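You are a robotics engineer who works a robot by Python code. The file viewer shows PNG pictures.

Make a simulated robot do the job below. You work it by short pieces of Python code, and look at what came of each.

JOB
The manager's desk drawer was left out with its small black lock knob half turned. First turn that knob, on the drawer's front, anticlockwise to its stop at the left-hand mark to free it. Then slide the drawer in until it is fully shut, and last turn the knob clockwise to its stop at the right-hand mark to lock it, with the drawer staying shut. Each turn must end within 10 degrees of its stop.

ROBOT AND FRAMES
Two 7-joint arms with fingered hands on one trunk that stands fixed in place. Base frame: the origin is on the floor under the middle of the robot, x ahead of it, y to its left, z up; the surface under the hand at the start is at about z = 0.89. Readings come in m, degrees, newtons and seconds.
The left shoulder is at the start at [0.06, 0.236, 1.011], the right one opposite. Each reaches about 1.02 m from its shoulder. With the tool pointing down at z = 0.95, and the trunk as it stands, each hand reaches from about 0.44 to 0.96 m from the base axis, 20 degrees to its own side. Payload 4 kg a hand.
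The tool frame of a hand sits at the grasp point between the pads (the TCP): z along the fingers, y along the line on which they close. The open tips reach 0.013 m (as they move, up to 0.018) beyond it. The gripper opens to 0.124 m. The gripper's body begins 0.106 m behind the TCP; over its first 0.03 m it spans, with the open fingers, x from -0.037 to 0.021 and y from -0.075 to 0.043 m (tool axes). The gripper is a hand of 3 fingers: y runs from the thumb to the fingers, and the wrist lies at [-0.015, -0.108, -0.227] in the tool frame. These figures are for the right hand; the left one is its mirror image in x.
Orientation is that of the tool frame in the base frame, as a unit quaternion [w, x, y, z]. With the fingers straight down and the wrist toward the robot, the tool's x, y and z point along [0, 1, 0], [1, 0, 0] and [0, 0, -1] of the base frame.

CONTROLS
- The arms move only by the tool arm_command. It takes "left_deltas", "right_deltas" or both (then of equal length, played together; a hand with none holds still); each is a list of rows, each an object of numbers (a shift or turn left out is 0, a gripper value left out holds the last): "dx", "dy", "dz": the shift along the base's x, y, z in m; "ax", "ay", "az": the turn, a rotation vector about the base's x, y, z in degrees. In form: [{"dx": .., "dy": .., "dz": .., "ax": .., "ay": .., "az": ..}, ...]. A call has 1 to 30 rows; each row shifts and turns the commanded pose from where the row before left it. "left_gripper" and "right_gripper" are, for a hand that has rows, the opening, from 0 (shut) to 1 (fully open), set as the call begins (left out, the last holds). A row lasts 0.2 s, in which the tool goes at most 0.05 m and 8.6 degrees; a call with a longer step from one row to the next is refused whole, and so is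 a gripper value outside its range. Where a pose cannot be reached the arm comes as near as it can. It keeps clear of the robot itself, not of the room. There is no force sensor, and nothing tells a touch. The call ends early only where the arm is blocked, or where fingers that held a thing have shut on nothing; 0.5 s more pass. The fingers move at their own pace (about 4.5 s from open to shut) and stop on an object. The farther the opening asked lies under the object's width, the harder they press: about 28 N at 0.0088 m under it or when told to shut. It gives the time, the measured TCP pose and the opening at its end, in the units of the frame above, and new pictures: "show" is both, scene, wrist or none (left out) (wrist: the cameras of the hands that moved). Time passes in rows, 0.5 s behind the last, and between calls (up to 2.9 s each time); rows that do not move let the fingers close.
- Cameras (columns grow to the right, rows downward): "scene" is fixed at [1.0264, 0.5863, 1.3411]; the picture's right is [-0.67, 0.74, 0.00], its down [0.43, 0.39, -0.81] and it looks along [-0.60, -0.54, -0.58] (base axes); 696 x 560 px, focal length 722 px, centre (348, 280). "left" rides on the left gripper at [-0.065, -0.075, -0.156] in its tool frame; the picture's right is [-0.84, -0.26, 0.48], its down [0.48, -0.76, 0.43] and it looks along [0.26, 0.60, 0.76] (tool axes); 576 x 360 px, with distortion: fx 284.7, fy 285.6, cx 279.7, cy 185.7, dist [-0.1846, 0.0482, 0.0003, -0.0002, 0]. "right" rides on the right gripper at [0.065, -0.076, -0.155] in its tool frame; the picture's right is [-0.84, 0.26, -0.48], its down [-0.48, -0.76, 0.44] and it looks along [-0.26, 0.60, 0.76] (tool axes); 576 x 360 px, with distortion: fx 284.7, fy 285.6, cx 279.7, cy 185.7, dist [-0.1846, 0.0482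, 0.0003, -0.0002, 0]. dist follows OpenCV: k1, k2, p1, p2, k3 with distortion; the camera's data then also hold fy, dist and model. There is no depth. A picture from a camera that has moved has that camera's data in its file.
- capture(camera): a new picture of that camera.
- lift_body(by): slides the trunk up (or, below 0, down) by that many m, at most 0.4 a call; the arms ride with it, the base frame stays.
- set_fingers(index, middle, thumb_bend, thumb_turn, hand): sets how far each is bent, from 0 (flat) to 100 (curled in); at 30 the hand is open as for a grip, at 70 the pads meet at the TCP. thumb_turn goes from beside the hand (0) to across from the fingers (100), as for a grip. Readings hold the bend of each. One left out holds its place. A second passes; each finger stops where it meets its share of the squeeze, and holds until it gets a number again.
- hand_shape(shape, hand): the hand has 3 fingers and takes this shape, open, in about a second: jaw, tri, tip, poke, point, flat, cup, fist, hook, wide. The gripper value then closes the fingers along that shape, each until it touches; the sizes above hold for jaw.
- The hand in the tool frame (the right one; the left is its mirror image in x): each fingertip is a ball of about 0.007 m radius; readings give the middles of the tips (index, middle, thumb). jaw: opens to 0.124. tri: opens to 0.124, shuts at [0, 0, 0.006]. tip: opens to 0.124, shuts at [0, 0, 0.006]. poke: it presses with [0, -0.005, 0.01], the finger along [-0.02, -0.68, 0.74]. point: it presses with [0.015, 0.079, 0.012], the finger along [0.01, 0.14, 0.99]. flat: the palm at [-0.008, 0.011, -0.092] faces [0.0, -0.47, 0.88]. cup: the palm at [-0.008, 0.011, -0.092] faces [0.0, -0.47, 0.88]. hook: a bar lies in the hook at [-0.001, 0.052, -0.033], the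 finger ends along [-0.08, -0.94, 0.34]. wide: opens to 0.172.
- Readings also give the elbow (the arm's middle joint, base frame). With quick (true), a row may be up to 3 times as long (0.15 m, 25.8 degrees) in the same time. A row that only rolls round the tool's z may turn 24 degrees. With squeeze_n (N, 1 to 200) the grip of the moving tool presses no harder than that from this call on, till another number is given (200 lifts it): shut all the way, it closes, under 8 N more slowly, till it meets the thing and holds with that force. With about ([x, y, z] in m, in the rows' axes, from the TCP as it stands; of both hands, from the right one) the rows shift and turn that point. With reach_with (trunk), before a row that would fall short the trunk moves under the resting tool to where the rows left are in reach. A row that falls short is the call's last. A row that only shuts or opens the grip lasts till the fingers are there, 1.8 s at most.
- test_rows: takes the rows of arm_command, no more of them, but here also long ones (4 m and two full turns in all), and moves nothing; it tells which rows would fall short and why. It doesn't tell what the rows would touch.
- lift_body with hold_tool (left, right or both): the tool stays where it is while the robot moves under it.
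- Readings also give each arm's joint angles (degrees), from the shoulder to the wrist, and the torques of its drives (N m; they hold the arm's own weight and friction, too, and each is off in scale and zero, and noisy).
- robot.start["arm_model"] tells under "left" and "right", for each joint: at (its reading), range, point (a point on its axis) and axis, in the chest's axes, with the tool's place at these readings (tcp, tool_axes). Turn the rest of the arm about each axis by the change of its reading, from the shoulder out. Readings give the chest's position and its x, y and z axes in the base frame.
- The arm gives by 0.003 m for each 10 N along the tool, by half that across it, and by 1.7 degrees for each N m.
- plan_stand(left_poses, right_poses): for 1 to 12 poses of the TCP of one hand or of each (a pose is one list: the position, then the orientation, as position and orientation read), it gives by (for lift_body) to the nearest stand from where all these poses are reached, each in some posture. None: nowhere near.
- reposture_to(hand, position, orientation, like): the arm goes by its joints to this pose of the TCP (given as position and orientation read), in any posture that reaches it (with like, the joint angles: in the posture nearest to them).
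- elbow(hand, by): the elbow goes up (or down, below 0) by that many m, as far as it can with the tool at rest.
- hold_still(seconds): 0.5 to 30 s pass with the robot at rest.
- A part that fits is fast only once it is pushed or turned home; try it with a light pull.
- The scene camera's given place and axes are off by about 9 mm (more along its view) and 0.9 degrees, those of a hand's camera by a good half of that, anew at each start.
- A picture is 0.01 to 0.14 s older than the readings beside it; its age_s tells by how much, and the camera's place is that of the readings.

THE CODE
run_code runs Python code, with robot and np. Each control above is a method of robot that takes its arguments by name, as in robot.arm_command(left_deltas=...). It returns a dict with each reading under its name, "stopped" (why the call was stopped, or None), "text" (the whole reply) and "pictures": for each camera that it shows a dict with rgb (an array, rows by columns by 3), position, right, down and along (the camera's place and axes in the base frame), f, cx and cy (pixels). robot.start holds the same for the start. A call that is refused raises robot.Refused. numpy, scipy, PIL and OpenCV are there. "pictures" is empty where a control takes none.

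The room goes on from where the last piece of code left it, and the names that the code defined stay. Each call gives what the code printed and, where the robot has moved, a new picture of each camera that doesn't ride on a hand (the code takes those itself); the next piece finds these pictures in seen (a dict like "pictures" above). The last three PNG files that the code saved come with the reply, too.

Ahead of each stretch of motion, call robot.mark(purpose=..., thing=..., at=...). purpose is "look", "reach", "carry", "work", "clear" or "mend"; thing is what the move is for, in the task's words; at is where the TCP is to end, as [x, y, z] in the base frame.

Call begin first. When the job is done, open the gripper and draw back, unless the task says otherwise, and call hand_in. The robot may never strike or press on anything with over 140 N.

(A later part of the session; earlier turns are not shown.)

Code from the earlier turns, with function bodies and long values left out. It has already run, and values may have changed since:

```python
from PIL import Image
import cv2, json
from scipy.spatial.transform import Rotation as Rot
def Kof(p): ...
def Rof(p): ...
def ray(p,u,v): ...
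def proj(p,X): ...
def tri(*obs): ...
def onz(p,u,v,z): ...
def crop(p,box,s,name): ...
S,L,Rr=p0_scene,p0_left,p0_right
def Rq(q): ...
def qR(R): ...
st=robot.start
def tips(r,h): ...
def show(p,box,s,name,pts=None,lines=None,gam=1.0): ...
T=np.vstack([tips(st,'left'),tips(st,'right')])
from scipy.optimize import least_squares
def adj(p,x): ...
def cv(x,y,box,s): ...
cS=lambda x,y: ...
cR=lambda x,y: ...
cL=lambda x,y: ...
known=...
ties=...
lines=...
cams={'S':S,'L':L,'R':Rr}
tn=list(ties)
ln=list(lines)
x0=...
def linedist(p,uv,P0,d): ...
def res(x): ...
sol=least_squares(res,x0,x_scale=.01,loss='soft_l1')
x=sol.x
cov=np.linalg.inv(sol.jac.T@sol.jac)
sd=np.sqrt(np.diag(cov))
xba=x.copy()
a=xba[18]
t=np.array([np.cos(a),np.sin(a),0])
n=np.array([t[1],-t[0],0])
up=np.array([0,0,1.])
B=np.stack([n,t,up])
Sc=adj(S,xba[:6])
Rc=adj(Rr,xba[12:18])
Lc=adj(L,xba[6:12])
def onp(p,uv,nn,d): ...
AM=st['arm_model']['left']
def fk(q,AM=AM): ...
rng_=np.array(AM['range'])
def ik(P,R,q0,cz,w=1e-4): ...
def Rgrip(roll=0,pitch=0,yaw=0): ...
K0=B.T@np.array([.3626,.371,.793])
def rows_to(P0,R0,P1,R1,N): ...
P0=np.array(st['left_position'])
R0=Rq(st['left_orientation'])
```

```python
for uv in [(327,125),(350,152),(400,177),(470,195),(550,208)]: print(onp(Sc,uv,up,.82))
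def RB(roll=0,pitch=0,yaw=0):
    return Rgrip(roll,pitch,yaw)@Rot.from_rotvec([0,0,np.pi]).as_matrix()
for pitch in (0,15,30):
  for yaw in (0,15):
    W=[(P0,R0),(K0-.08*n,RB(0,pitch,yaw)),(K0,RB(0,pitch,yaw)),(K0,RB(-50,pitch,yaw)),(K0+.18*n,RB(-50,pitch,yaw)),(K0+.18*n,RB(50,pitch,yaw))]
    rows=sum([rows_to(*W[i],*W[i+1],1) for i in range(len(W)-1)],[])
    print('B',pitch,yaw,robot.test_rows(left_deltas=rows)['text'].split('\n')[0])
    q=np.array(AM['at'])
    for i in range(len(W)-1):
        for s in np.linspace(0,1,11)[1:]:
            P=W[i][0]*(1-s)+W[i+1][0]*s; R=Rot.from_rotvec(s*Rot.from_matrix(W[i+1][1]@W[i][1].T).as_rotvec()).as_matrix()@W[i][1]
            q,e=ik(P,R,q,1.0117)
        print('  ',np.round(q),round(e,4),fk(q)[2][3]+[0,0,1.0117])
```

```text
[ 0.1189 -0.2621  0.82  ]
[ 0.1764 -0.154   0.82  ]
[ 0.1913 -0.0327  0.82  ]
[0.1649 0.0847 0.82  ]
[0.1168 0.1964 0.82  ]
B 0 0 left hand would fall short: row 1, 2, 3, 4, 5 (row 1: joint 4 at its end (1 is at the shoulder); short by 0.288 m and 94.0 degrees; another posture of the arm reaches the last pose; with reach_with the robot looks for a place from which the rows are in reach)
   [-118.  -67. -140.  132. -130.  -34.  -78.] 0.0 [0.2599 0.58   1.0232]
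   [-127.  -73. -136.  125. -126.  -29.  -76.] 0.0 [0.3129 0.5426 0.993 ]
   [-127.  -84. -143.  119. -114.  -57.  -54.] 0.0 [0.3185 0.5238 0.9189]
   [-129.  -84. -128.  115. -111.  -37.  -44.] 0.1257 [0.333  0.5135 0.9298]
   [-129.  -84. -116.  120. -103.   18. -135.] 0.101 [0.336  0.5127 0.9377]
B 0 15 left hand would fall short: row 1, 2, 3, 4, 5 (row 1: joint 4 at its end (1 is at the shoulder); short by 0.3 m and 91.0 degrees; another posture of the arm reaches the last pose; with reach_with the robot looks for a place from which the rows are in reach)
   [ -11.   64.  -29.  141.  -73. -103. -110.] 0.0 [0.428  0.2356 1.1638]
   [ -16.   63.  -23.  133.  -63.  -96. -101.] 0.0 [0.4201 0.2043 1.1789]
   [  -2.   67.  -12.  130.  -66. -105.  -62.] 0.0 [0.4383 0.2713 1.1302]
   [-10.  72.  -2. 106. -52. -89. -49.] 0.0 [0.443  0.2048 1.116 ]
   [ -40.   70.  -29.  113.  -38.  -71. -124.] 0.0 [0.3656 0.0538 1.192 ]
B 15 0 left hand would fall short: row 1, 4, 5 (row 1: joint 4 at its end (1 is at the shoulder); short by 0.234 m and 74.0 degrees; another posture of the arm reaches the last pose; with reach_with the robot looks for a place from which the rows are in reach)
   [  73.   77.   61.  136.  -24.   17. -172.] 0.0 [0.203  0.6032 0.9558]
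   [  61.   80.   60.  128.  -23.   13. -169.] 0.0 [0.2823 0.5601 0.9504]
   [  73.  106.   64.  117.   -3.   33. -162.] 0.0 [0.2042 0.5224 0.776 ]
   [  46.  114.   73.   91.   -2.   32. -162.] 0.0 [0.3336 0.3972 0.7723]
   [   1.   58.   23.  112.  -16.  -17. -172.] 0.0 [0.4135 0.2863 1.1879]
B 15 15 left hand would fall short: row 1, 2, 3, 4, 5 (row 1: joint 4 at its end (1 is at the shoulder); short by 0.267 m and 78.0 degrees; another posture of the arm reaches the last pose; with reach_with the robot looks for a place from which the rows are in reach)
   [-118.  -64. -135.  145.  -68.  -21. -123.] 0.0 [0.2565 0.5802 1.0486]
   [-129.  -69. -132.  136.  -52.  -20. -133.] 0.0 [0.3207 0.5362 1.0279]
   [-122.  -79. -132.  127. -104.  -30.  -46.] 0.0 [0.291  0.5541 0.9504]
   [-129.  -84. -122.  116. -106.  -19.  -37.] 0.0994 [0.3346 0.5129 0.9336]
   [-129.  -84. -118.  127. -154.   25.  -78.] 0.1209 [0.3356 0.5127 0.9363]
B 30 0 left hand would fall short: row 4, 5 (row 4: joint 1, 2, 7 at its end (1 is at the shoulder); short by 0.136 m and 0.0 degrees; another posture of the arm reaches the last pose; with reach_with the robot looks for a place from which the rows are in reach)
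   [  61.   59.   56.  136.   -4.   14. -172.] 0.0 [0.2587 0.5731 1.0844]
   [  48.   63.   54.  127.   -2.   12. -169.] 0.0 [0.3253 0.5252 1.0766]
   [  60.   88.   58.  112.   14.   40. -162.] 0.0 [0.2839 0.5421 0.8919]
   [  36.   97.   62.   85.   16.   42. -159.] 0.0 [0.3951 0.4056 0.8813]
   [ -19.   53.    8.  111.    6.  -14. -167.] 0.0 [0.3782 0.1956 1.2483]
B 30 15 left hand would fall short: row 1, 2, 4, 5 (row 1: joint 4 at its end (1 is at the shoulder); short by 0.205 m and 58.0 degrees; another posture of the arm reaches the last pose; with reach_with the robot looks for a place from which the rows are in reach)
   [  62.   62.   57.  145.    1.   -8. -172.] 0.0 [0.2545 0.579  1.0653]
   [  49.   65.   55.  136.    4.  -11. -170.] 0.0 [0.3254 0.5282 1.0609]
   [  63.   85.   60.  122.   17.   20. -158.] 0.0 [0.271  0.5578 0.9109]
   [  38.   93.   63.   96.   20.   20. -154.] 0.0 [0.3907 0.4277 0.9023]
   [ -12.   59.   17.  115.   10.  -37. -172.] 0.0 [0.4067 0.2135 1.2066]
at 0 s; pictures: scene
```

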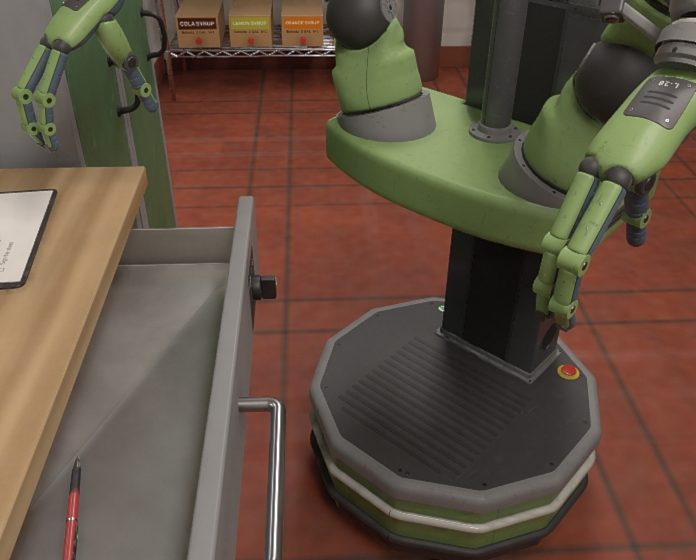

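```python
import time
from scipy.optimize import minimize
def mk(h):
    A=st['arm_model'][h]; Pt=np.array(A['point']); Ax=np.array(A['axis']); Ax/=np.linalg.norm(Ax,axis=1)[:,None]
    Ks=[np.array([[0,-a[2],a[1]],[a[2],0,-a[0]],[-a[1],a[0],0]]) for a in Ax]; K2=[k@k for k in Ks]; at=np.radians(A['at']); tc=np.array(A['tcp']); TA=np.array(A['tool_axes']).T
    def f(q):
        R=np.eye(3);p=np.zeros(3);pts=np.zeros((7,3));axs=np.zeros((7,3))
        for i in range(7):
            pts[i]=R@Pt[i]+p;axs[i]=R@Ax[i];d=q[i]-at[i]
            Ri=np.eye(3)+np.sin(d)*Ks[i]+(1-np.cos(d))*K2[i]
            p=p+R@(Pt[i]-Ri@Pt[i]);R=R@Ri
        P=R@tc+p
        return P,R@TA,pts,np.vstack([np.cross(axs,P-pts).T,axs.T])
    return f
FK={h:mk(h) for h in('left','right')}
lo,hi=np.radians(rng_.T); mid=(lo+hi)/2; half=(hi-lo)/2
def ik2(h,P,R,q,cz,it=40,g=.15):
    q=q.copy()
    for k in range(it):
        p,r,pts,J=FK[h](q); e=np.r_[P-[.0014,.0005,cz]-p,cv2.Rodrigues(R@r.T)[0][:,0]]
        Ji=J.T@np.linalg.inv(J@J.T+1e-5*np.eye(6))
        z=-g*((q-mid)/half)**5 if k<it-4 else np.zeros(7)
        dq=Ji@e+(np.eye(7)-Ji@J)@np.clip(z,-.3,.3); m=np.abs(dq).max(); q+=dq*min(1,.4/max(m,1e-9))
    q=(q+np.pi)%(2*np.pi)-np.pi
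    return q,np.linalg.norm(e),np.degrees(np.minimum(q-lo,hi-q)).min(),pts+[0,0,cz]
t0=time.time()
for h in ('left','right'):
  for nm,G in (('A',Rgrip),('B',RB)):
    for pitch in (0,20):
      for dz in (-.35,-.2,0,.2):
        keys=[(K0-.05*n,G(0,pitch)),(K0,G(0,pitch)),(K0,G(-50,pitch)),(K0+.17*n,G(-50,pitch)),(K0+.17*n,G(0,pitch)),(K0+.17*n,G(50,pitch))]
        best=None
        for j5 in (-90,0,90):
          for j6 in(60,-60):
            q=np.radians([0,20,0,120,j5,j6,-j5]);out=[]
            for P,R in keys:
                q,e,m,pts=ik2(h,P,R,q,1.0117+dz,it=25,g=.4); out.append((m if e<1e-3 else -99,q,pts))
            sc=min(o[0] for o in out)
            if best is None or sc>best[0]: best=(sc,out)
        o=best[1]
        print(h,nm,pitch,dz,[int(k[0]) for k in o],np.degrees(o[1][1]).astype(int),np.degrees(o[-1][1]).astype(int),np.round(o[1][2][3],2))
print(time.time()-t0)
```

```text
left A 0 -0.35 [-7, 0, 7, 32, 26, 25] [-22   9  17 147  33 -69  55] [-40  38 -10 121   6 -88  30] [0.15 0.32 1.04]
left A 0 -0.2 [-11, -4, -2, 24, 16, 23] [ -58   42  -29  151 -154   87  -87] [ -80   94  -64  119 -137   78  -89] [0.23 0.1  1.15]
left A 0 0 [4, 9, 2, 28, 17, -1] [ 48 100  39 137 -42 -94   2] [ -31   86  -14  102    8 -116   42] [0.33 0.46 0.82]
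left A 0 0.2 [5, 7, 21, 23, 15, 1] [ 47 110  22 109 -54 -91  24] [ -14  112   -8   69   -6 -113   34] [0.31 0.41 0.96]
left A 20 -0.35 [0, 6, 10, 41, 32, 26] [ -30    1   11  140 -120   48 -157] [-94  68 -73 120  35 -49  58] [0.09 0.34 1.05]
left A 20 -0.2 [-10, -2, 4, 30, 25, 25] [ -20   23   15  149 -143   70 -133] [ -86   81  -59  121 -134   62 -115] [0.23 0.28 1.17]
left A 20 0 [-3, 3, 3, 30, 29, 22] [  37   88   46  143  -10 -102    0] [-58  88 -30 108  46 -92  51] [0.39 0.44 0.92]
left A 20 0.2 [13, 14, 21, 30, 25, 5] [ 41 103  26 120 -31 -92   9] [-43 112 -23  80  43 -99  44] [0.35 0.42 1.01]
left B 0 -0.35 [12, 17, 10, 35, 41, 42] [ -1   8   5 129 -93 -64 -47] [ -33   22  -10  104 -114  -34  -53] [0.16 0.36 1.03]
left B 0 -0.2 [7, 13, 12, 36, 37, 33] [  0  27  -1 133 -89 -69 -72] [ -6  35  17 113 -93 -21 -91] [0.27 0.35 1.13]
left B 0 0 [17, 22, 28, 34, 45, 35] [ 13  57   2 124 -93 -67 -94] [ -19   57   -8  111  -64  -43 -122] [0.4  0.38 1.16]
left B 0 0.2 [33, 32, 18, 10, 24, 32] [  20   85    0  100 -100  -69  -98] [ -18   85  -17   93  -57  -56 -128] [0.43 0.37 1.16]
left B 20 -0.35 [20, 25, 21, 46, 50, 45] [  -7    5    4  121 -112  -55  -12] [ -74   32  -56  101 -117  -38  -24] [0.13 0.36 1.04]
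left B 20 -0.2 [10, 16, 19, 44, 41, 34] [  -4   18    0  130 -101  -53  -41] [-36  31  -9 112 -99 -13 -57] [0.22 0.35 1.16]
left B 20 0 [13, 19, 31, 43, 43, 32] [ -3  47  -9 127 -89 -60 -73] [ -41   56  -23  114  -48  -35 -106] [0.38 0.31 1.24]
left B 20 0.2 [32, 37, 27, 17, 34, 33] [  7  75  -8 109 -88 -62 -86] [ -37   84  -26  100  -36  -49 -112] [0.45 0.31 1.25]
right A 0 -0.35 [23, 21, 35, 35, 21, 22] [ -73   27  -18  125 -110   74   47] [ -75   48  -52  124 -128   82  120] [ 0.13 -0.16  1.05]
right A 0 -0.2 [18, 16, 26, 27, 17, 23] [ -79   50  -28  130 -111   71   75] [ -70   72  -49  123 -116   83  140] [ 0.13 -0.01  1.14]
right A 0 0 [27, 25, 28, 29, 26, 19] [ -77   82  -26  121 -107   72   98] [ -61   98  -40  108 -103   89  148] [0.16 0.12 1.16]
right A 0 0.2 [10, 10, 22, 22, 14, -2] [-63 107 -17  97  71 -83 -80] [-45 120 -35  77  77 -98 -38] [0.23 0.12 1.18]
right A 20 -0.35 [28, 26, 38, 51, 28, 15] [-58  19  -1 120 -97  66  41] [ -55   24  -28  131 -148   78  115] [ 0.15 -0.22  1.05]
right A 20 -0.2 [18, 17, 38, 40, 19, 13] [ -65   35  -13  129 -108   63   69] [ -56   50  -36  133 -144   90  141] [ 0.17 -0.12  1.18]
right A 20 0 [21, 19, 36, 38, 20, 11] [ -67   66  -19  127 -117   65  101] [ -50   83  -33  121 -131   98  160] [0.22 0.04 1.25]
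right A 20 0.2 [21, 21, 28, 30, 24, 8] [ -61   96  -17  109 -117   70  112] [ -39  109  -29   94 -126  102  158] [0.25 0.11 1.25]
right B 0 -0.35 [-2, 9, 19, 29, 20, 26] [ -84   68  -52   85  136 -105   26] [-58  45 -30  85 124 -88  71] [0.13 0.07 0.91]
right B 0 -0.2 [3, 10, 14, 24, 21, 33] [ -73   74  -35   88  138 -104   45] [-49  54 -21  93 121 -81  88] [0.19 0.08 1.01]
right B 0 0 [4, 9, 5, 14, 18, 38] [ -58   91  -18   77  135 -105   64] [-39  73 -13  89 114 -76 105] [0.28 0.09 1.08]
right B 0 0.2 [-9, -2, -13, -10, 1, 20] [ -42  120   -8   41  122 -114   67] [-27  97  -6  68 104 -78 112] [0.3  0.05 1.07]
right B 20 -0.35 [7, 18, 21, 23, 21, 5] [ -90   99 -104   80    6   95  152] [ -79   96 -116   93   43   70  166] [0.09 0.15 0.75]
right B 20 -0.2 [5, 10, 7, 17, 21, 43] [ -67   62  -25   88  139 -104   37] [-46  41 -14 103 116 -70  77] [0.22 0.03 1.07]
right B 20 0 [11, 15, -1, 10, 24, 42] [-51  79  -8  83 133 -99  57] [-37  61 -11 104 105 -60  99] [0.31 0.04 1.15]
right B 20 0.2 [3, 11, -15, -99, -37, -67] [ -49  106  -14   60  -41   93 -122] [   0  158  -31  -65  -56   91 -146] [0.3  0.08 1.17]
4.249714612960815
at 0 s; pictures: none, as the robot has not moved
```

```python
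cz=1.0117; off=np.array([.0014,.0005,cz])
qs=np.radians(st['left_joint angles'])
def row(Pa,Ra,Pb,Rb): return rows_to(Pa,Ra,Pb,Rb,1)[0]
def rows_of(W): return [row(*W[i],*W[i+1]) for i in range(len(W)-1)]
def jpath(qa,qb,Pa,Ra,Pb,Rb,ss,straight=0):
    fa=FK['left'](qa);fb=FK['left'](qb);W=[]
    for s in ss:
        p,r,_,_=FK['left'](qa+(qb-qa)*s)
        p=p+(1-s)*(Pa-fa[0])+s*(Pb-fb[0])
        p=(1-straight)*p+straight*(Pa+(Pb-Pa)*s)
        r=Rot.from_rotvec((1-s)*Rot.from_matrix(Ra@fa[1].T).as_rotvec()+s*Rot.from_matrix(Rb@fb[1].T).as_rotvec()).as_matrix()@r
        W.append((p,r))
    return W
for pitch in (0,10):
  Ppre=K0-.07*n
  qb,e,m,pts=ik2('left',Ppre,RB(0,pitch),np.radians([13,57,2,124,87,67,86.]),cz,g=.05)
  print(np.degrees(qb),e,m)
  for straight in (0,1):
    W=jpath(qs,qb,P0,R0,Ppre,RB(0,pitch),np.linspace(0,1,21),straight)
    if pitch==0 and straight==0:
        for (p,r),rw in zip(W[1:],rows_of(W)): print(B@p,B@r[:,2],round(np.linalg.norm([rw['ax'],rw['ay'],rw['az']]),1))
    W+=[(K0,RB(0,pitch)),(K0,RB(-60,pitch)),(K0+.18*n,RB(-60,pitch)),(K0+.18*n,RB(60,pitch)),(K0+.08*n,RB(60,pitch))]
    print(pitch,straight,robot.test_rows(left_deltas=rows_of(W))['text'])
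```

```text
[ 21.1785  54.2621   0.5562 131.4994  79.6793  68.577   81.2804] 5.662749647834299e-16 15.500612793138846
[0.0966 0.6738 1.0064] [ 0.0457 -0.1601 -0.986 ] 10.6
[0.113  0.647  0.9798] [ 0.0962 -0.3122 -0.9452] 10.7
[0.1286 0.6199 0.9571] [ 0.1497 -0.451  -0.8799] 10.7
[0.1436 0.593  0.9379] [ 0.2064 -0.5721 -0.7938] 10.8
[0.1578 0.5669 0.922 ] [ 0.266  -0.672  -0.6911] 10.8
[0.1715 0.542  0.909 ] [ 0.3285 -0.748  -0.5767] 10.9
[0.1847 0.5187 0.8984] [ 0.3934 -0.7985 -0.4557] 10.9
[0.1973 0.4974 0.8898] [ 0.4599 -0.8229 -0.3336] 11.0
[0.2093 0.4781 0.8827] [ 0.5274 -0.8219 -0.2154] 11.0
[0.2209 0.4609 0.8765] [ 0.5947 -0.7969 -0.106 ] 11.0
[0.2318 0.4459 0.8708] [ 0.6607 -0.7506 -0.0095] 11.1
[0.2421 0.4328 0.8652] [ 0.7241 -0.6861  0.0705] 11.1
[0.2517 0.4215 0.8593] [ 0.7836 -0.6072  0.1314] 11.1
[0.2605 0.4119 0.8529] [ 0.8379 -0.5181  0.1716] 11.1
[0.2684 0.4035 0.8455] [ 0.8858 -0.4232  0.1904] 11.1
[0.2754 0.3962 0.8372] [ 0.9262 -0.3267  0.188 ] 11.1
[0.2814 0.3895 0.8278] [ 0.9583 -0.2327  0.1656] 11.1
[0.2863 0.3833 0.8172] [ 0.9815 -0.145   0.125 ] 11.0
[0.2901 0.3772 0.8056] [ 0.9954 -0.0666  0.0688] 11.0
[0.2926 0.371  0.793 ] [ 1. -0. -0.] 10.9
0 0 every row is in reach
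left fingertips at the last pose, as now bent (base frame): [[0.558, -0.075, 0.73], [0.548, -0.086, 0.739], [0.6, -0.03, 0.854]]
0 1 every row is in reach
left fingertips at the last pose, as now bent (base frame): [[0.558, -0.074, 0.73], [0.548, -0.085, 0.738], [0.6, -0.029, 0.854]]
[ 16.2963  48.3469  -1.4284 134.2154  82.504   62.8673  90.2411] 2.0816681711721685e-16 12.784627796362441
10 0 every row is in reach
left fingertips at the last pose, as now bent (base frame): [[0.557, -0.074, 0.73], [0.549, -0.086, 0.738], [0.6, -0.029, 0.853]]
10 1 every row is in reach
left fingertips at the last pose, as now bent (base frame): [[0.557, -0.073, 0.73], [0.549, -0.085, 0.738], [0.6, -0.029, 0.853]]
at 0 s; pictures: scene
```

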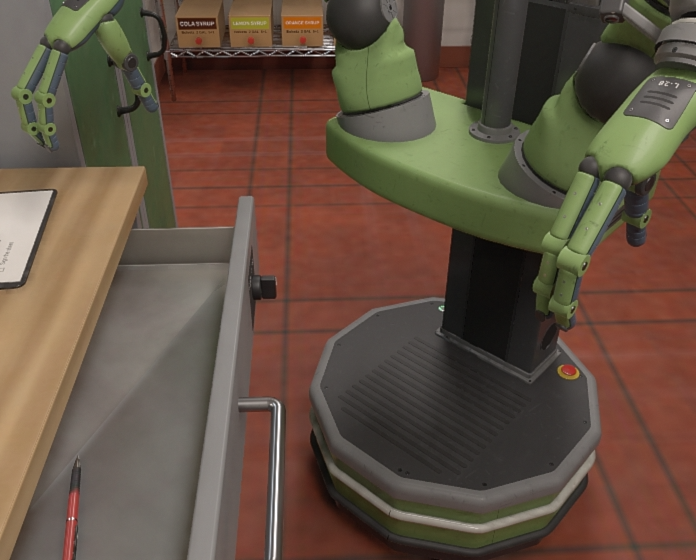

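```python
Ppre=K0-.07*n
qb,e,m,pts=ik2('left',Ppre,RB(0,0),np.radians([13,57,2,124,87,67,86.]),cz,g=.05)
v=np.r_[.4,.8,np.ones(25),.85,.6,.3]; ss=np.r_[0,np.cumsum(v)/v.sum()]
W=jpath(qs,qb,P0,R0,Ppre,RB(0,0),ss,0.3)
rows=rows_of(W)
hp=np.array([[x_,y_,z_] for x_ in(-.03,.03) for y_ in(-.077,.09) for z_ in(-.05,.015)]+[[-.09,-.1,-.156],[.015,-.108,-.227]])
mx=max((B@(p+hp@r.T).T)[0].max() for p,r in W); ma=max(np.linalg.norm([r['ax'],r['ay'],r['az']]) for r in rows)
tx=robot.test_rows(left_deltas=rows)['text'];print(mx,ma,tx)
if mx<.325 and ma<8.6 and tx.startswith('every'):
    robot.mark(purpose='reach',thing='lock knob',at=[float(c) for c in Ppre])
    r1=robot.arm_command(left_deltas=rows,left_gripper=0.33,show='both')
    print(r1['text'])
    L1=robot.capture(camera='left')['pictures']['left'];S1=robot.capture(camera='scene')['pictures']['scene']
    show(adj(L1,xba[6:12]),(0,0,576,360),2,'a.png',np.vstack([tips(r1,'left'),K0-.01*n]))
```

```text
0.3092209140672026 7.95247132330605 every row is in reach
left fingertips at the last pose, as now bent (base frame): [[0.423, 0.002, 0.786], [0.423, 0.002, 0.803], [0.519, 0.101, 0.794]]
clock: 7.0
left_position: [0.4706, 0.0544, 0.7934]
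left_orientation: [0.271, 0.653, -0.274, 0.652]
left_gripper_width: 0.0412
left_shape: jaw
left_bend: [57.0, 57.0, 57.0, 100.0]
left_fingertips: [[-0.0073, 0.0277, 0.0044], [0.0087, 0.0285, 0.0047], [0.0003, -0.0278, 0.007]]
left_joint angles: [21.9, 53.7, 1.6, 131.9, 79.4, 67.5, 81.6]
left_joint torques: [-6.1, -15.63, 4.83, 1.63, -0.18, 1.6, 0.2]
left_elbow: [0.3792, 0.4263, 1.1607]
right_position: [0.6261, -0.1487, 1.0148]
right_orientation: [-0.001, 0.706, 0.709, -0.001]
right_gripper_width: 0.1235
right_shape: jaw
right_bend: [30.0, 30.0, 30.0, 98.0]
right_fingertips: [[0.0077, 0.0693, 0.0048], [-0.0088, 0.0688, 0.0049], [-0.0002, -0.0689, 0.0014]]
right_joint angles: [-10.8, 16.6, 8.3, 107.8, -55.4, 36.0, 52.0]
right_joint torques: [-5.57, -14.51, 3.56, -7.46, -0.2, -0.54, 0.23]
right_elbow: [0.2066, -0.3329, 1.3728]
left joints allow a turn about the tool's z of: [60.0, -180.0]
trunk travel left (down, up): [-0.374, 0.216]
chest position: [0.0018, 0.0003, 1.0117]
chest axes: [[1.0, 0.0, -0.002], [0.0, 1.0, -0.0003], [0.002, 0.0003, 1.0]]
at 7 s; pictures: scene, a.png
```

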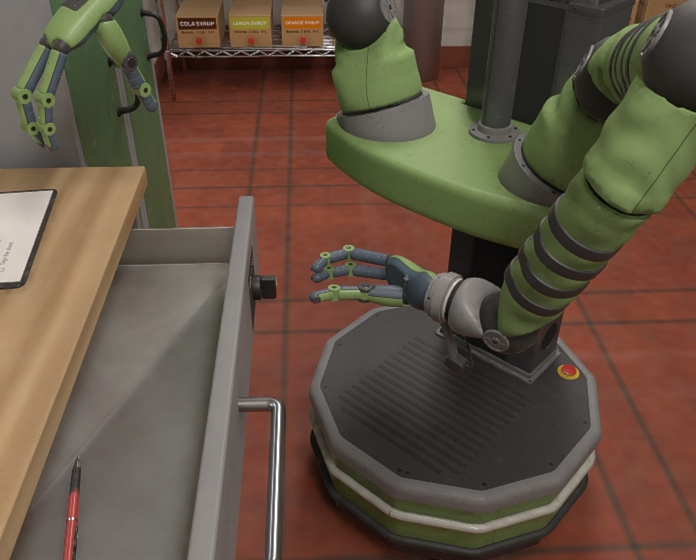

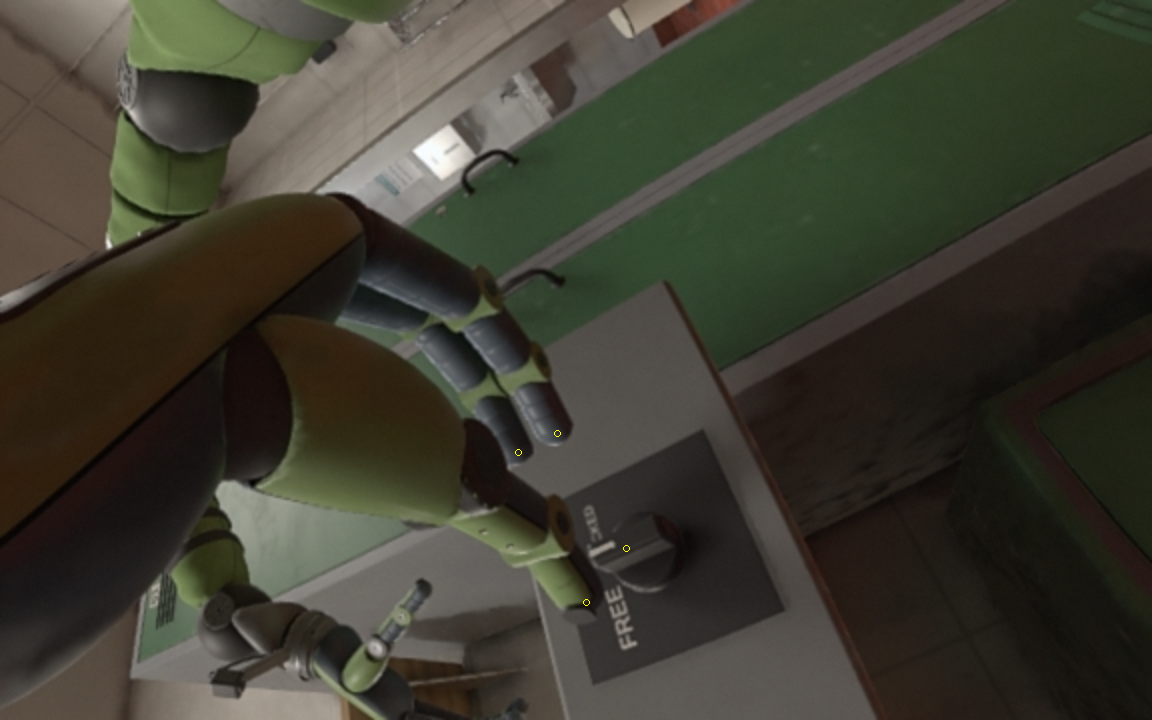

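```python
def avg(c,N=6):
    ps=[robot.capture(camera=c)['pictures'][c] for _ in range(N)]
    p=dict(ps[0]); p['rgb']=np.mean([q['rgb'] for q in ps],0).round().astype(np.uint8); return p
L1=avg('left');S1=avg('scene')
L1c=adj(L1,xba[6:12]);S1c=adj(S1,xba[:6])
show(L1c,(240,190,410,355),7,'a.png',tips(r1,'left'),gam=.6)
show(S1c,(230,230,380,330),8,'b.png',tips(r1,'left'),gam=.7)
def rect(p,nn,tc,zc,hw,name,N=900,gam=.6):
    g=np.linspace(hw,-hw,N); TT,ZZ=np.meshgrid(tc+g,zc+g)
    X=np.stack([np.full(TT.size,nn),TT.ravel(),ZZ.ravel()],1)@B
    uv=proj(p,X).reshape(N,N,2).astype(np.float32)
    im=cv2.remap((255*(p['rgb']/255.)**gam).astype(np.uint8),uv[...,0],uv[...,1],cv2.INTER_CUBIC)
    cv2.drawMarker(im,(N//2,N//2),(255,255,0),cv2.MARKER_CROSS,12,1)
    Image.fromarray(im).save(name)
rect(L1c,.3846,.371,.793,.075,'c.png')
```

```text
at 7 s; pictures: a.png, b.png, c.png
```

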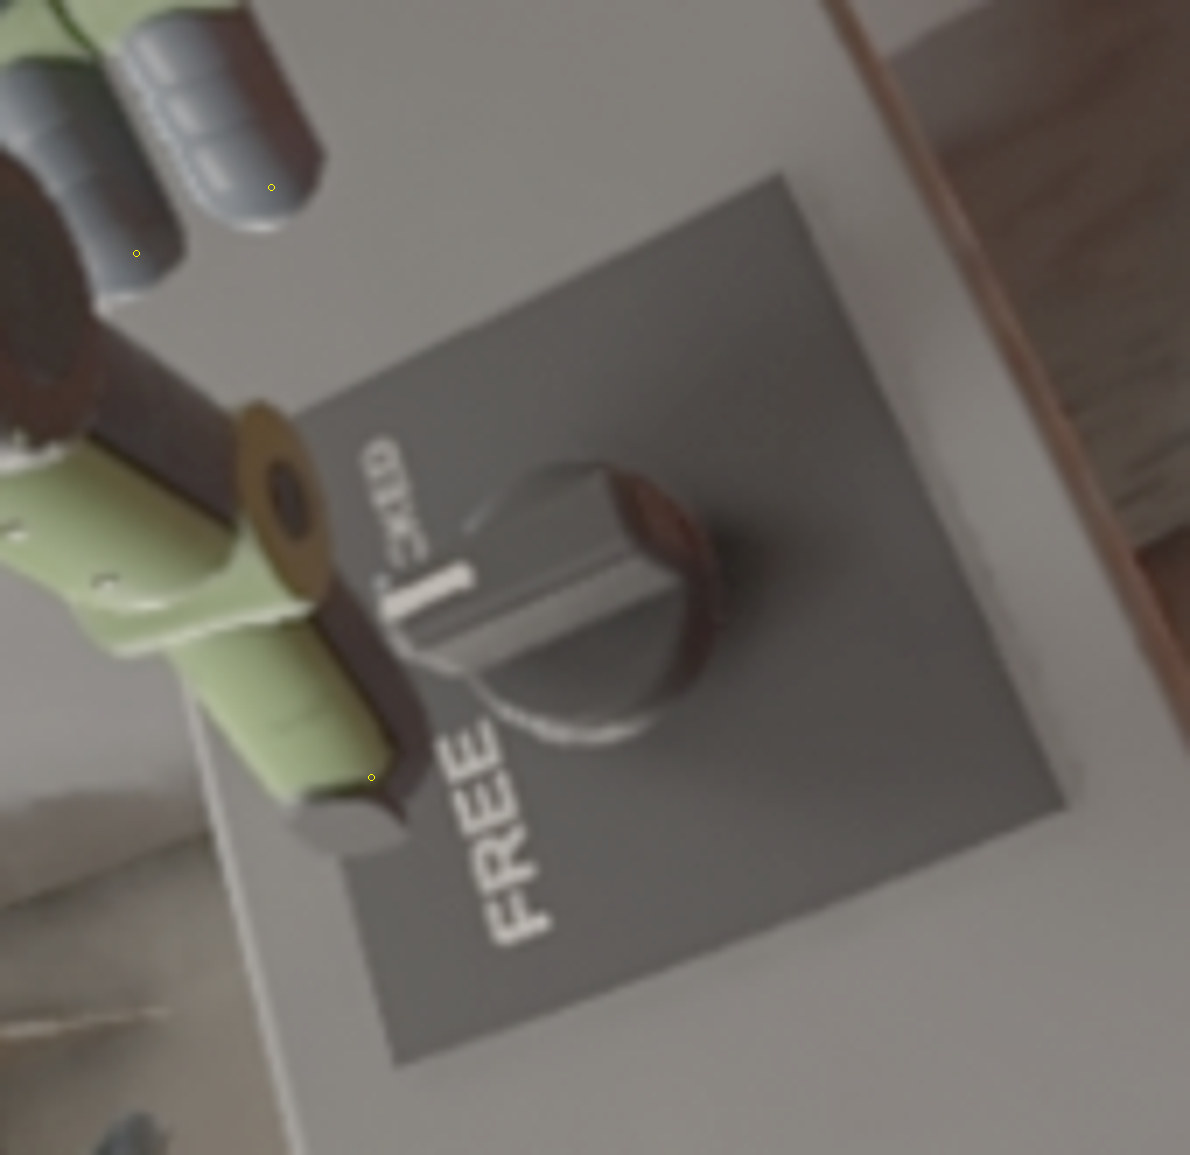

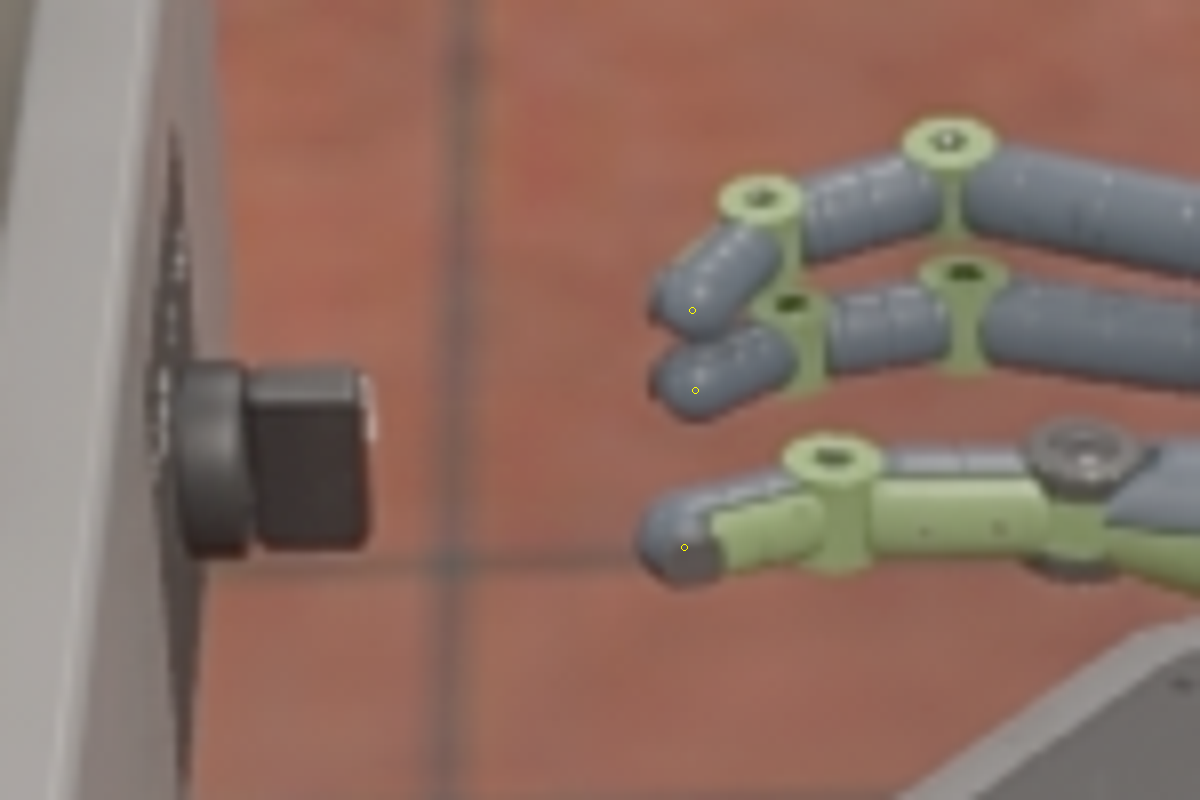

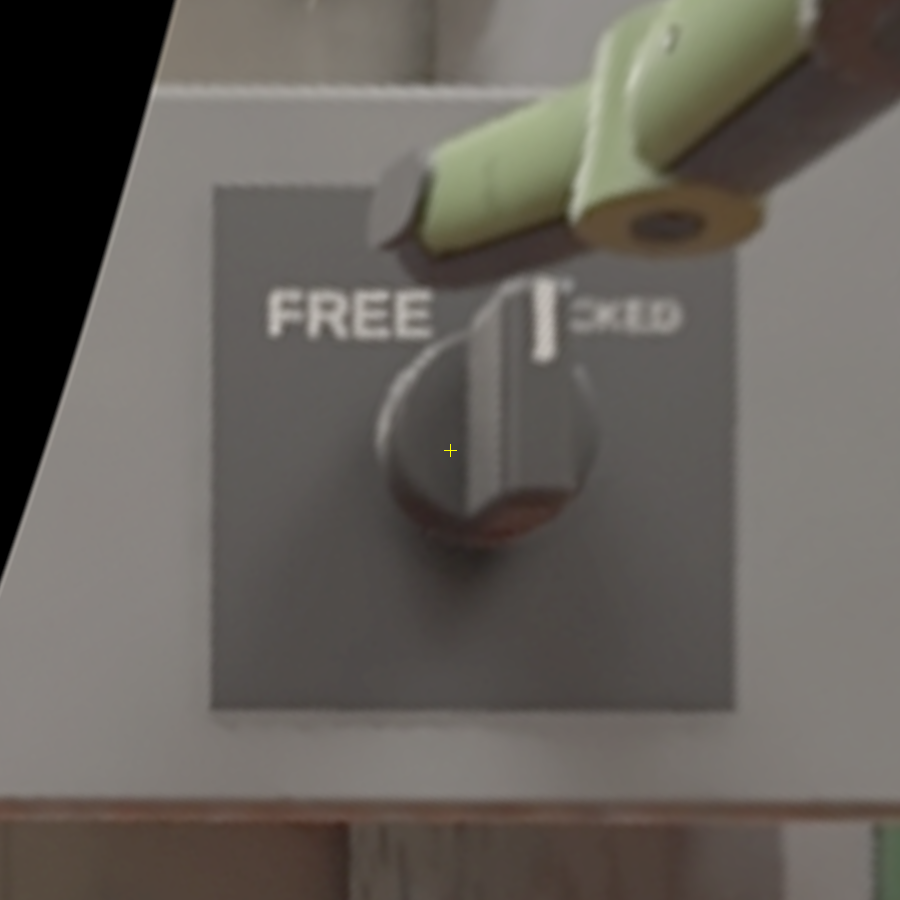

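```python
cA=lambda x,y:cv(x,y,(240,190),7); cB=lambda x,y:cv(x,y,(230,230),8)
T1=tips(r1,'left')
cams={'S':S,'L':L,'R':Rr,'L1':L1}; ci={'S':0,'L':1,'R':2,'L1':1}
known2=known+[('L1',T1[0],cA(260,167),1),('L1',T1[1],cA(125,236),1),('L1',T1[2],cA(358,778),1.5),('S',T1[0],cB(696,383),.5),('S',T1[1],cB(694,301),.5),('S',T1[2],cB(682,541),.5)]
ties2=dict(ties)
ties2['mtop']=[('S',cB(367,377)),('L1',cA(387,611))]
ties2['mbot']=[('S',cB(373,440)),('L1',cA(473,572))]
ties2['pBL']=[('S',cB(185,797)),('L1',cA(1068,806))]
lines2={k:list(v) for k,v in lines.items()}
lines2['front']+=[('L1',cA(190,700)),('L1',cA(297,1145))]
tn2=list(ties2)
x0=np.r_[xba[:25],np.concatenate([tri(*[(adj(cams[c],xba[6*ci[c]:6*ci[c]+6]),*uv) for c,uv in ties2[k]])[0] for k in tn2]),[.367,.793,.0435,.3846]]
def res2(x):
    C={k:adj(cams[k],x[6*ci[k]:6*ci[k]+6]) for k in cams}
    r=list(x[0:3]/np.array([.006,.006,.012]))+list(x[3:6]/np.radians(.7))
    for i in (1,2): r+=list(x[6*i:6*i+3]/np.array([.004,.004,.007]))+list(x[6*i+3:6*i+6]/np.radians(.4))
    for c,X,uv,s in known2: r+=list((proj(C[c],X)[0]-uv)/s)
    a=x[18]; t=np.array([np.cos(a),np.sin(a),0]); n=np.array([t[1],-t[0],0])
    for i,k in enumerate(ln):
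        P0=n*x[19+2*i]+np.array([0,0,x[20+2*i]])
        for c,uv in lines2[k]: r.append(linedist(C[c],uv,P0,t)/.8)
    r.append((x[22]-x[24])/.0005)
    X={k:x[25+3*i:28+3*i] for i,k in enumerate(tn2)}
    for k in tn2:
        for c,uv in ties2[k]: r+=list((proj(C[c],X[k])[0]-uv)/(.5 if k[0]=='m' else 1.))
    tc,zc,hw,npl=x[-4:]
    for (s1,s2),xy in (((1,-1),(1068,806)),((1,1),(394,1068)),((-1,-1),(779,171))):
        r+=list((proj(C['L1'],n*npl+t*(tc+s1*hw)+up*(zc+s2*hw))[0]-cA(*xy))/.5)
    r+=[(X[k]@t-tc)/.0003 for k in('mtop','mbot','knobtop')]+[(x[21]-npl-.0006)/.0005]
    return np.array(r)
sol=least_squares(res2,x0,x_scale=.01,loss='soft_l1');x=sol.x
print(np.round(sol.fun,1))
for i in range(3): print(x[6*i:6*i+3],np.degrees(x[6*i+3:6*i+6]))
sd=np.sqrt(np.diag(np.linalg.inv(sol.jac.T@sol.jac)))
print(np.degrees(x[18]),np.degrees(sd[18]),x[19:25],x[-4:])
xb2=x.copy(); a=x[18]; t=np.array([np.cos(a),np.sin(a),0]); n=np.array([t[1],-t[0],0]);B=np.stack([n,t,up])
for i,k in enumerate(tn2): print(k,B@x[25+3*i:28+3*i],sd[25+3*i:28+3*i])
Sc=adj(S1,xb2[:6])
for nm,xy in dict(tl=(250,402),tr=(362,402),bl=(256,548),br=(368,548)).items(): print(nm,B@onp(Sc,cB(*xy),t,x[-4]+.005))
print('tcp',B@np.array(r1['left_position']),B@Rq(r1['left_orientation']))
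```

```text
[ 0.9 -0.7 -1.7  0.7  0.9 -0.3  1.4  0.2  0.1 -0.  -1.1 -1.3 -1.1  0.
  1.4 -0.4  0.2 -1.1 -0.3 -0.1  0.1 -0.3 -1.3 -0.6  0.1  0.4 -0.  -0.2
  0.2  0.  -0.7 -1.1 -0.5 -0.8  0.3 -0.6 -1.3  0.1  0.1  1.1  0.4  0.5
 -0.2 -2.5 -0.1  0.4 -0.5  1.   0.5  0.2  0.8 -0.1  0.2  0.4 -0.8 -0.5
 -0.1 -0.   1.  -0.6 -0.1  0.7 -0.1  0.4 -0.1  0.6 -0.1  0.  -0.4  0.7
 -0.1 -0.1  0.   0.6 -0.9 -0.  -0.  -0.   0.   0.  -0.1 -0.1  0.   0.5
  0.2 -0.1 -0.6  0.5  0.1  0.5  0.1 -0.6 -0.7  0.6  0.4  0.   0.   0.
 -0.   0.2  0.2  0.1 -0.2 -0.4 -0.2 -0.5  0.2  0.  -0.1  0.2  0.6 -0.8
 -0.7 -0.8  2.1  0.  -0.5  0.2 -0.2  0.1 -1.7  0.3 -0.4 -0.1  3.3 -0.6
 -0.2 -0.2  0.4  0.6  0.5  0.2  0.3  0.2  0.5  0.2  0.5]
[ 0.0053 -0.0041 -0.0205] [ 0.4923  0.661  -0.2162]
[0.0055 0.0008 0.001 ] [-0.0155 -0.4241 -0.5014]
[-0.0046  0.0002  0.0097] [-0.1744  0.0645 -0.4404]
44.845431720379516 0.17554551440685262 [0.5396 0.8882 0.3848 0.8529 0.4059 0.8529] [0.3701 0.7926 0.044  0.3839]
pentip [0.5519 0.6316 0.7694] [0.0012 0.0016 0.0017]
penred [0.5428 0.6785 0.7721] [0.0013 0.0016 0.0018]
penring [0.5369 0.7134 0.7723] [0.0013 0.0017 0.0019]
chip1 [0.5318 0.7984 0.765 ] [0.0034 0.0021 0.0032]
chip2 [0.531  0.9021 0.7646] [0.0043 0.0024 0.0036]
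clip [0.6242 0.4908 0.8931] [0.0013 0.0014 0.0015]
knobtop [0.3619 0.3702 0.8066] [0.0008 0.001  0.0017]
bend [0.3465 0.6013 0.8012] [0.0019 0.0021 0.0031]
mtop [0.3519 0.3702 0.8076] [0.0007 0.0008 0.0006]
mbot [0.3515 0.3702 0.7959] [0.0007 0.0008 0.0006]
pBL [0.3836 0.4137 0.7488] [0.0013 0.0015 0.0012]
tl [0.3711 0.3751 0.8062]
tr [0.3527 0.3751 0.8057]
bl [0.3719 0.3751 0.7763]
br [0.3532 0.3751 0.7758]
tcp [0.2933 0.372  0.7934] [[ 0.0029 -0.0031  1.    ]
 [-0.0034 -1.     -0.0031]
 [ 1.     -0.0034 -0.0029]]
at 7 s; pictures: none, as the robot has not moved
```

```python
def pose(r): return np.array(r['left_position']),Rq(r['left_orientation'])
def seg(Pa,Ra,Pb,Rb,ss):
    w=Rot.from_matrix(Rb@Ra.T).as_rotvec()
    return rows_of([(Pa+(Pb-Pa)*s,Rot.from_rotvec(w*s).as_matrix()@Ra) for s in np.r_[0,ss]])
G=B.T@np.array([.3562,.370,.792])
robot.mark(purpose='reach',thing='lock knob',at=[float(c) for c in G])
r2=robot.arm_command(left_deltas=seg(*pose(r1),G,RB(0),[.18,.45,.72,.9,1]),left_gripper=0.2)
print(r2['text']); print(B@pose(r2)[0])
if r2['stopped'] is None and np.linalg.norm(pose(r2)[0]-G)<.002:
    r3=robot.arm_command(left_deltas=[{}],left_gripper=0.0)
    print(r3['text']); print(B@pose(r3)[0])
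def look(r):
    global Ln,Sn
    Ln=adj(avg('left'),xb2[6:12]);Sn=adj(avg('scene'),xb2[:6])
    show(Ln,(200,160,420,360),5,'a.png',tips(r,'left'),gam=.6)
    u,v=proj(Sn,pose(r)[0])[0].astype(int)
    show(Sn,(u-60,v-55,u+90,v+55),8,'b.png',tips(r,'left'),gam=.7)
look(r3)
```

```text
clock: 8.5
left_position: [0.5103, 0.0083, 0.7932]
left_orientation: [0.271, 0.653, -0.27, 0.654]
left_gripper_width: 0.0265
left_shape: jaw
left_bend: [62.0, 62.0, 61.0, 100.0]
left_fingertips: [[-0.0078, 0.0188, 0.0052], [0.0097, 0.0193, 0.0047], [0.0002, -0.0221, 0.0078]]
left_joint angles: [17.7, 56.9, 5.9, 126.5, 85.4, 65.0, 83.8]
left_joint torques: [-6.82, -16.27, 7.13, 0.45, -0.07, 1.53, 0.22]
left_elbow: [0.4025, 0.396, 1.1482]
right_position: [0.6261, -0.1488, 1.0148]
right_orientation: [-0.001, 0.706, 0.708, -0.001]
right_gripper_width: 0.1235
right_shape: jaw
right_bend: [30.0, 30.0, 30.0, 98.0]
right_fingertips: [[0.0077, 0.0693, 0.0048], [-0.0088, 0.0688, 0.0049], [-0.0002, -0.0689, 0.0014]]
right_joint angles: [-10.8, 16.6, 8.3, 107.8, -55.4, 36.0, 52.0]
right_joint torques: [-5.34, -14.91, 3.66, -7.58, -0.1, -0.52, 0.21]
right_elbow: [0.2066, -0.3329, 1.3728]
left joints allow a turn about the tool's z of: [100.0, -200.0]
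trunk travel left (down, up): [-0.374, 0.216]
chest position: [0.0019, 0.0002, 1.0117]
chest axes: [[1.0, 0.0001, -0.0021], [-0.0001, 1.0, -0.0002], [0.0021, 0.0002, 1.0]]
[0.354  0.3677 0.7932]
Traceback (most recent call last):
  File "code13", line 19, in <module>
    look(r3)
         ^^
NameError: name 'r3' is not defined
at 8 s; pictures: scene
```

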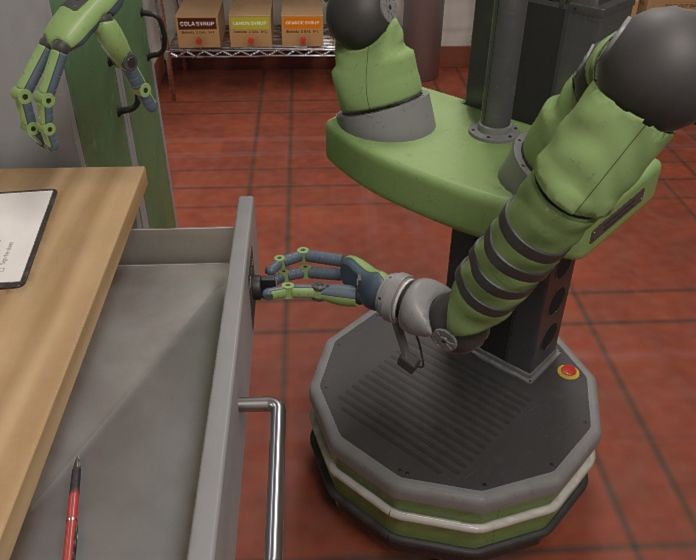

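```python
rr=robot.capture(camera='scene'); print(rr['text'])
look(r2)
```

```text
taken
at 8 s; pictures: a.png, b.png
```

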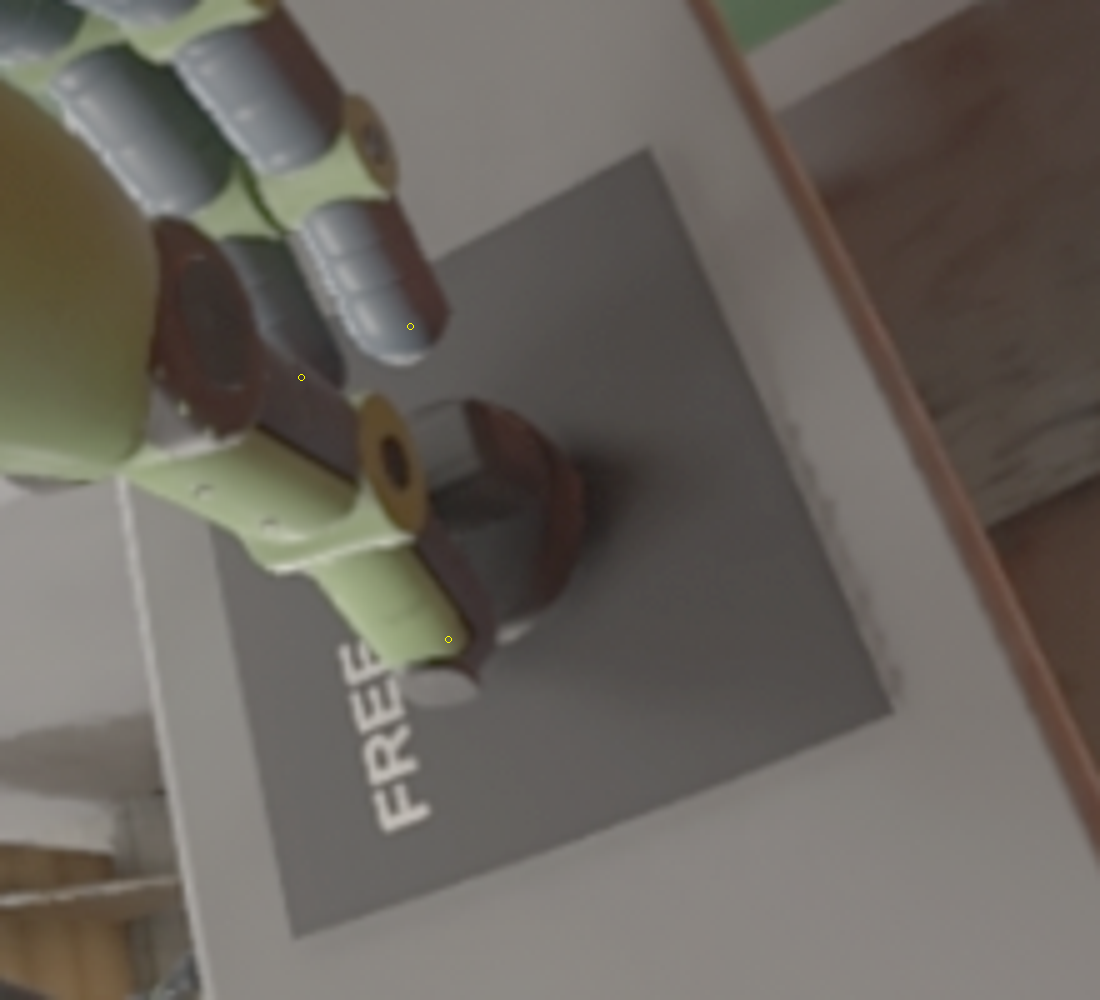

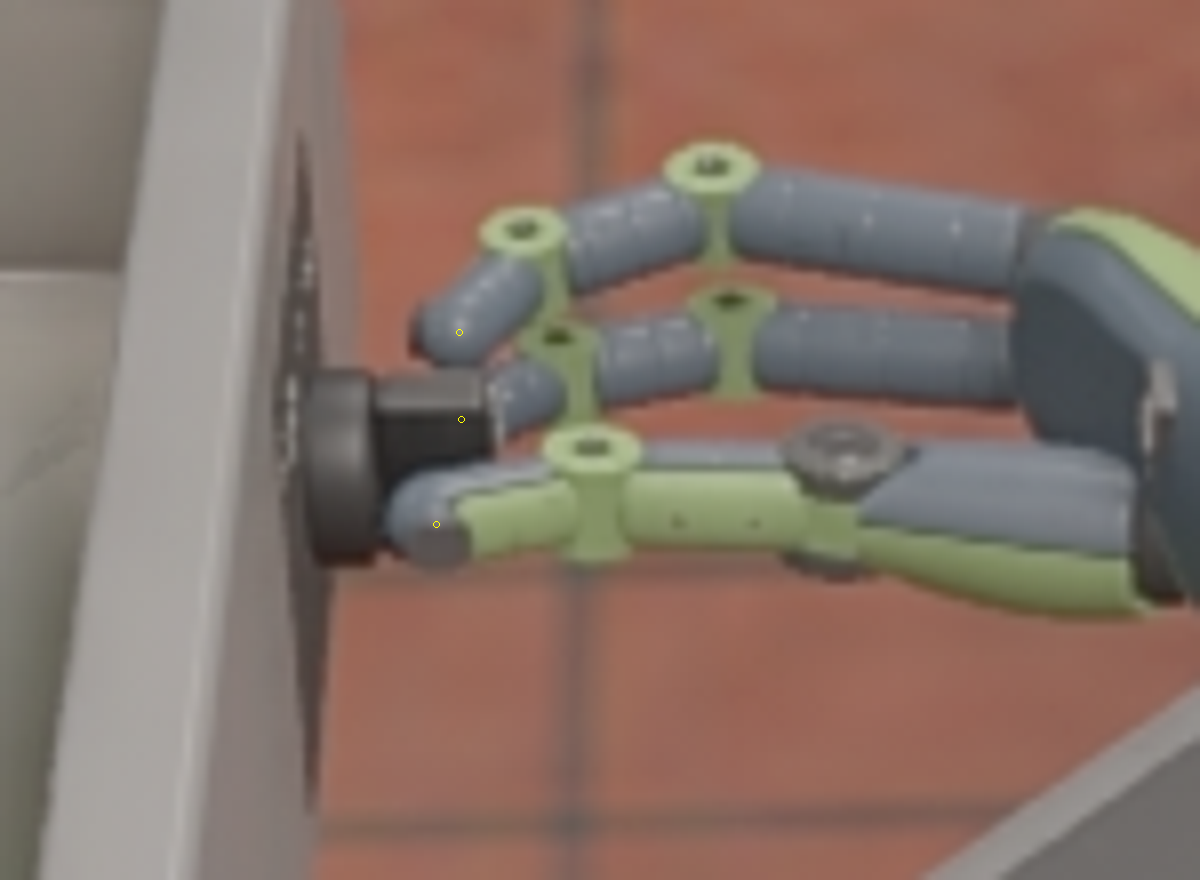

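```python
cC=lambda x,y:cv(x,y,(200,160),5)
def plate(p,obs,x0=(.384,.37,.792)):
    f=lambda c:np.concatenate([proj(p,B.T@(c+np.array([0,s[0],s[1]])*xb2[-2]))[0]-uv for s,uv in obs])
    s=least_squares(f,np.array(x0)); return s.x,np.round(s.fun,1)
print(plate(Ln,[((-1,-1),cC(650,146)),((1,-1),cC(893,712)),((1,1),cC(293,940))]))
print('cmd',B@(Ppre+G-pose(r1)[0]),'meas',B@pose(r2)[0])
print('cam-implied tcp',B@(np.array(robot.capture(camera='left')['pictures']['left']['position'])-pose(r2)[1]@(R0.T@(np.array(L['position'])-P0))))
```

```text
(array([0.3832, 0.37  , 0.7936]), array([-0.4, -0. ,  0.2, -0. ,  0.2,  0.1]))
cmd [0.3551 0.3693 0.7916] meas [0.354  0.3677 0.7932]
cam-implied tcp [0.3536 0.3647 0.7942]
at 8 s; pictures: none, as the robot has not moved
```

```python
L2=robot.capture(camera='left')['pictures']['left']
for p,r in((L,st),(L1,r1),(r1['pictures']['left'],r1),(L2,r2)):
    P,R=pose(r); print(R.T@(p['position']-P),(R.T@Rof(p)).T.ravel())
    f=FK['left'](np.radians(r['left_joint angles'])); Rch=np.array(r['chest axes']).T
    print('   fk',B@(Rch@f[0]+r['chest position']),B@P)
```

```text
[-0.0663 -0.0774 -0.1551] [-0.8381 -0.2568  0.4812  0.4832 -0.7591  0.4363  0.2533  0.5981  0.7603]
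   fk [0.0779 0.6976 1.0388] [0.0785 0.6995 1.0369]
[-0.0658 -0.0737 -0.1554] [-0.8381 -0.2551  0.4822  0.4819 -0.7604  0.4355  0.2556  0.5974  0.7603]
   fk [0.2924 0.3699 0.795 ] [0.2933 0.372  0.7934]
[-0.0658 -0.0737 -0.1554] [-0.8381 -0.2551  0.4822  0.4819 -0.7604  0.4355  0.2556  0.5974  0.7603]
   fk [0.2924 0.3699 0.795 ] [0.2933 0.372  0.7934]
[-0.0653 -0.0744 -0.1554] [-0.837  -0.2572  0.4829  0.4846 -0.7583  0.436   0.2541  0.599   0.7594]
   fk [0.3539 0.3664 0.7947] [0.354  0.3677 0.7932]
at 8 s; pictures: none, as the robot has not moved
```

```python
d=B.T@np.array([.0017,.0016,-.0003])
r3=robot.arm_command(left_deltas=[dict(dx=float(d[0]),dy=float(d[1]),dz=float(d[2])),{},{},{}],left_gripper=0.0)
def pr(r):
    P,R=pose(r)
    print('stopped',r['stopped'],'clock',r['clock'],'ntz',B@P,'rot ntz',np.degrees(B@Rot.from_matrix(R@RB(0).T).as_rotvec()))
    for k in('left_gripper_width','left_bend','left_fingertips','left_joint angles','left_joint torques','left_elbow','chest position'):print(' ',k,r[k])
pr(r3);look(r3)
```

```text
stopped None clock 10.6 ntz [0.3574 0.3698 0.7911] rot ntz [-0.0185  0.2556 -0.1787]
  left_gripper_width 0.0153
  left_bend [70.0, 70.0, 63.0, 100.0]
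  left_fingertips [[-0.0015, 0.0087, 0.0038], [0.0106, 0.0067, 0.0055], [-0.0004, -0.0163, 0.0093]]
  left_joint angles [17.5, 56.9, 5.9, 125.8, 84.9, 64.9, 84.9]
  left_joint torques [-7.61, -18.22, 10.47, 0.51, -0.6, 4.37, -0.34]
  left_elbow [0.4002, 0.392, 1.1495]
  chest position [0.0039, 0.0009, 1.0107]
at 11 s; pictures: scene, a.png, b.png
```

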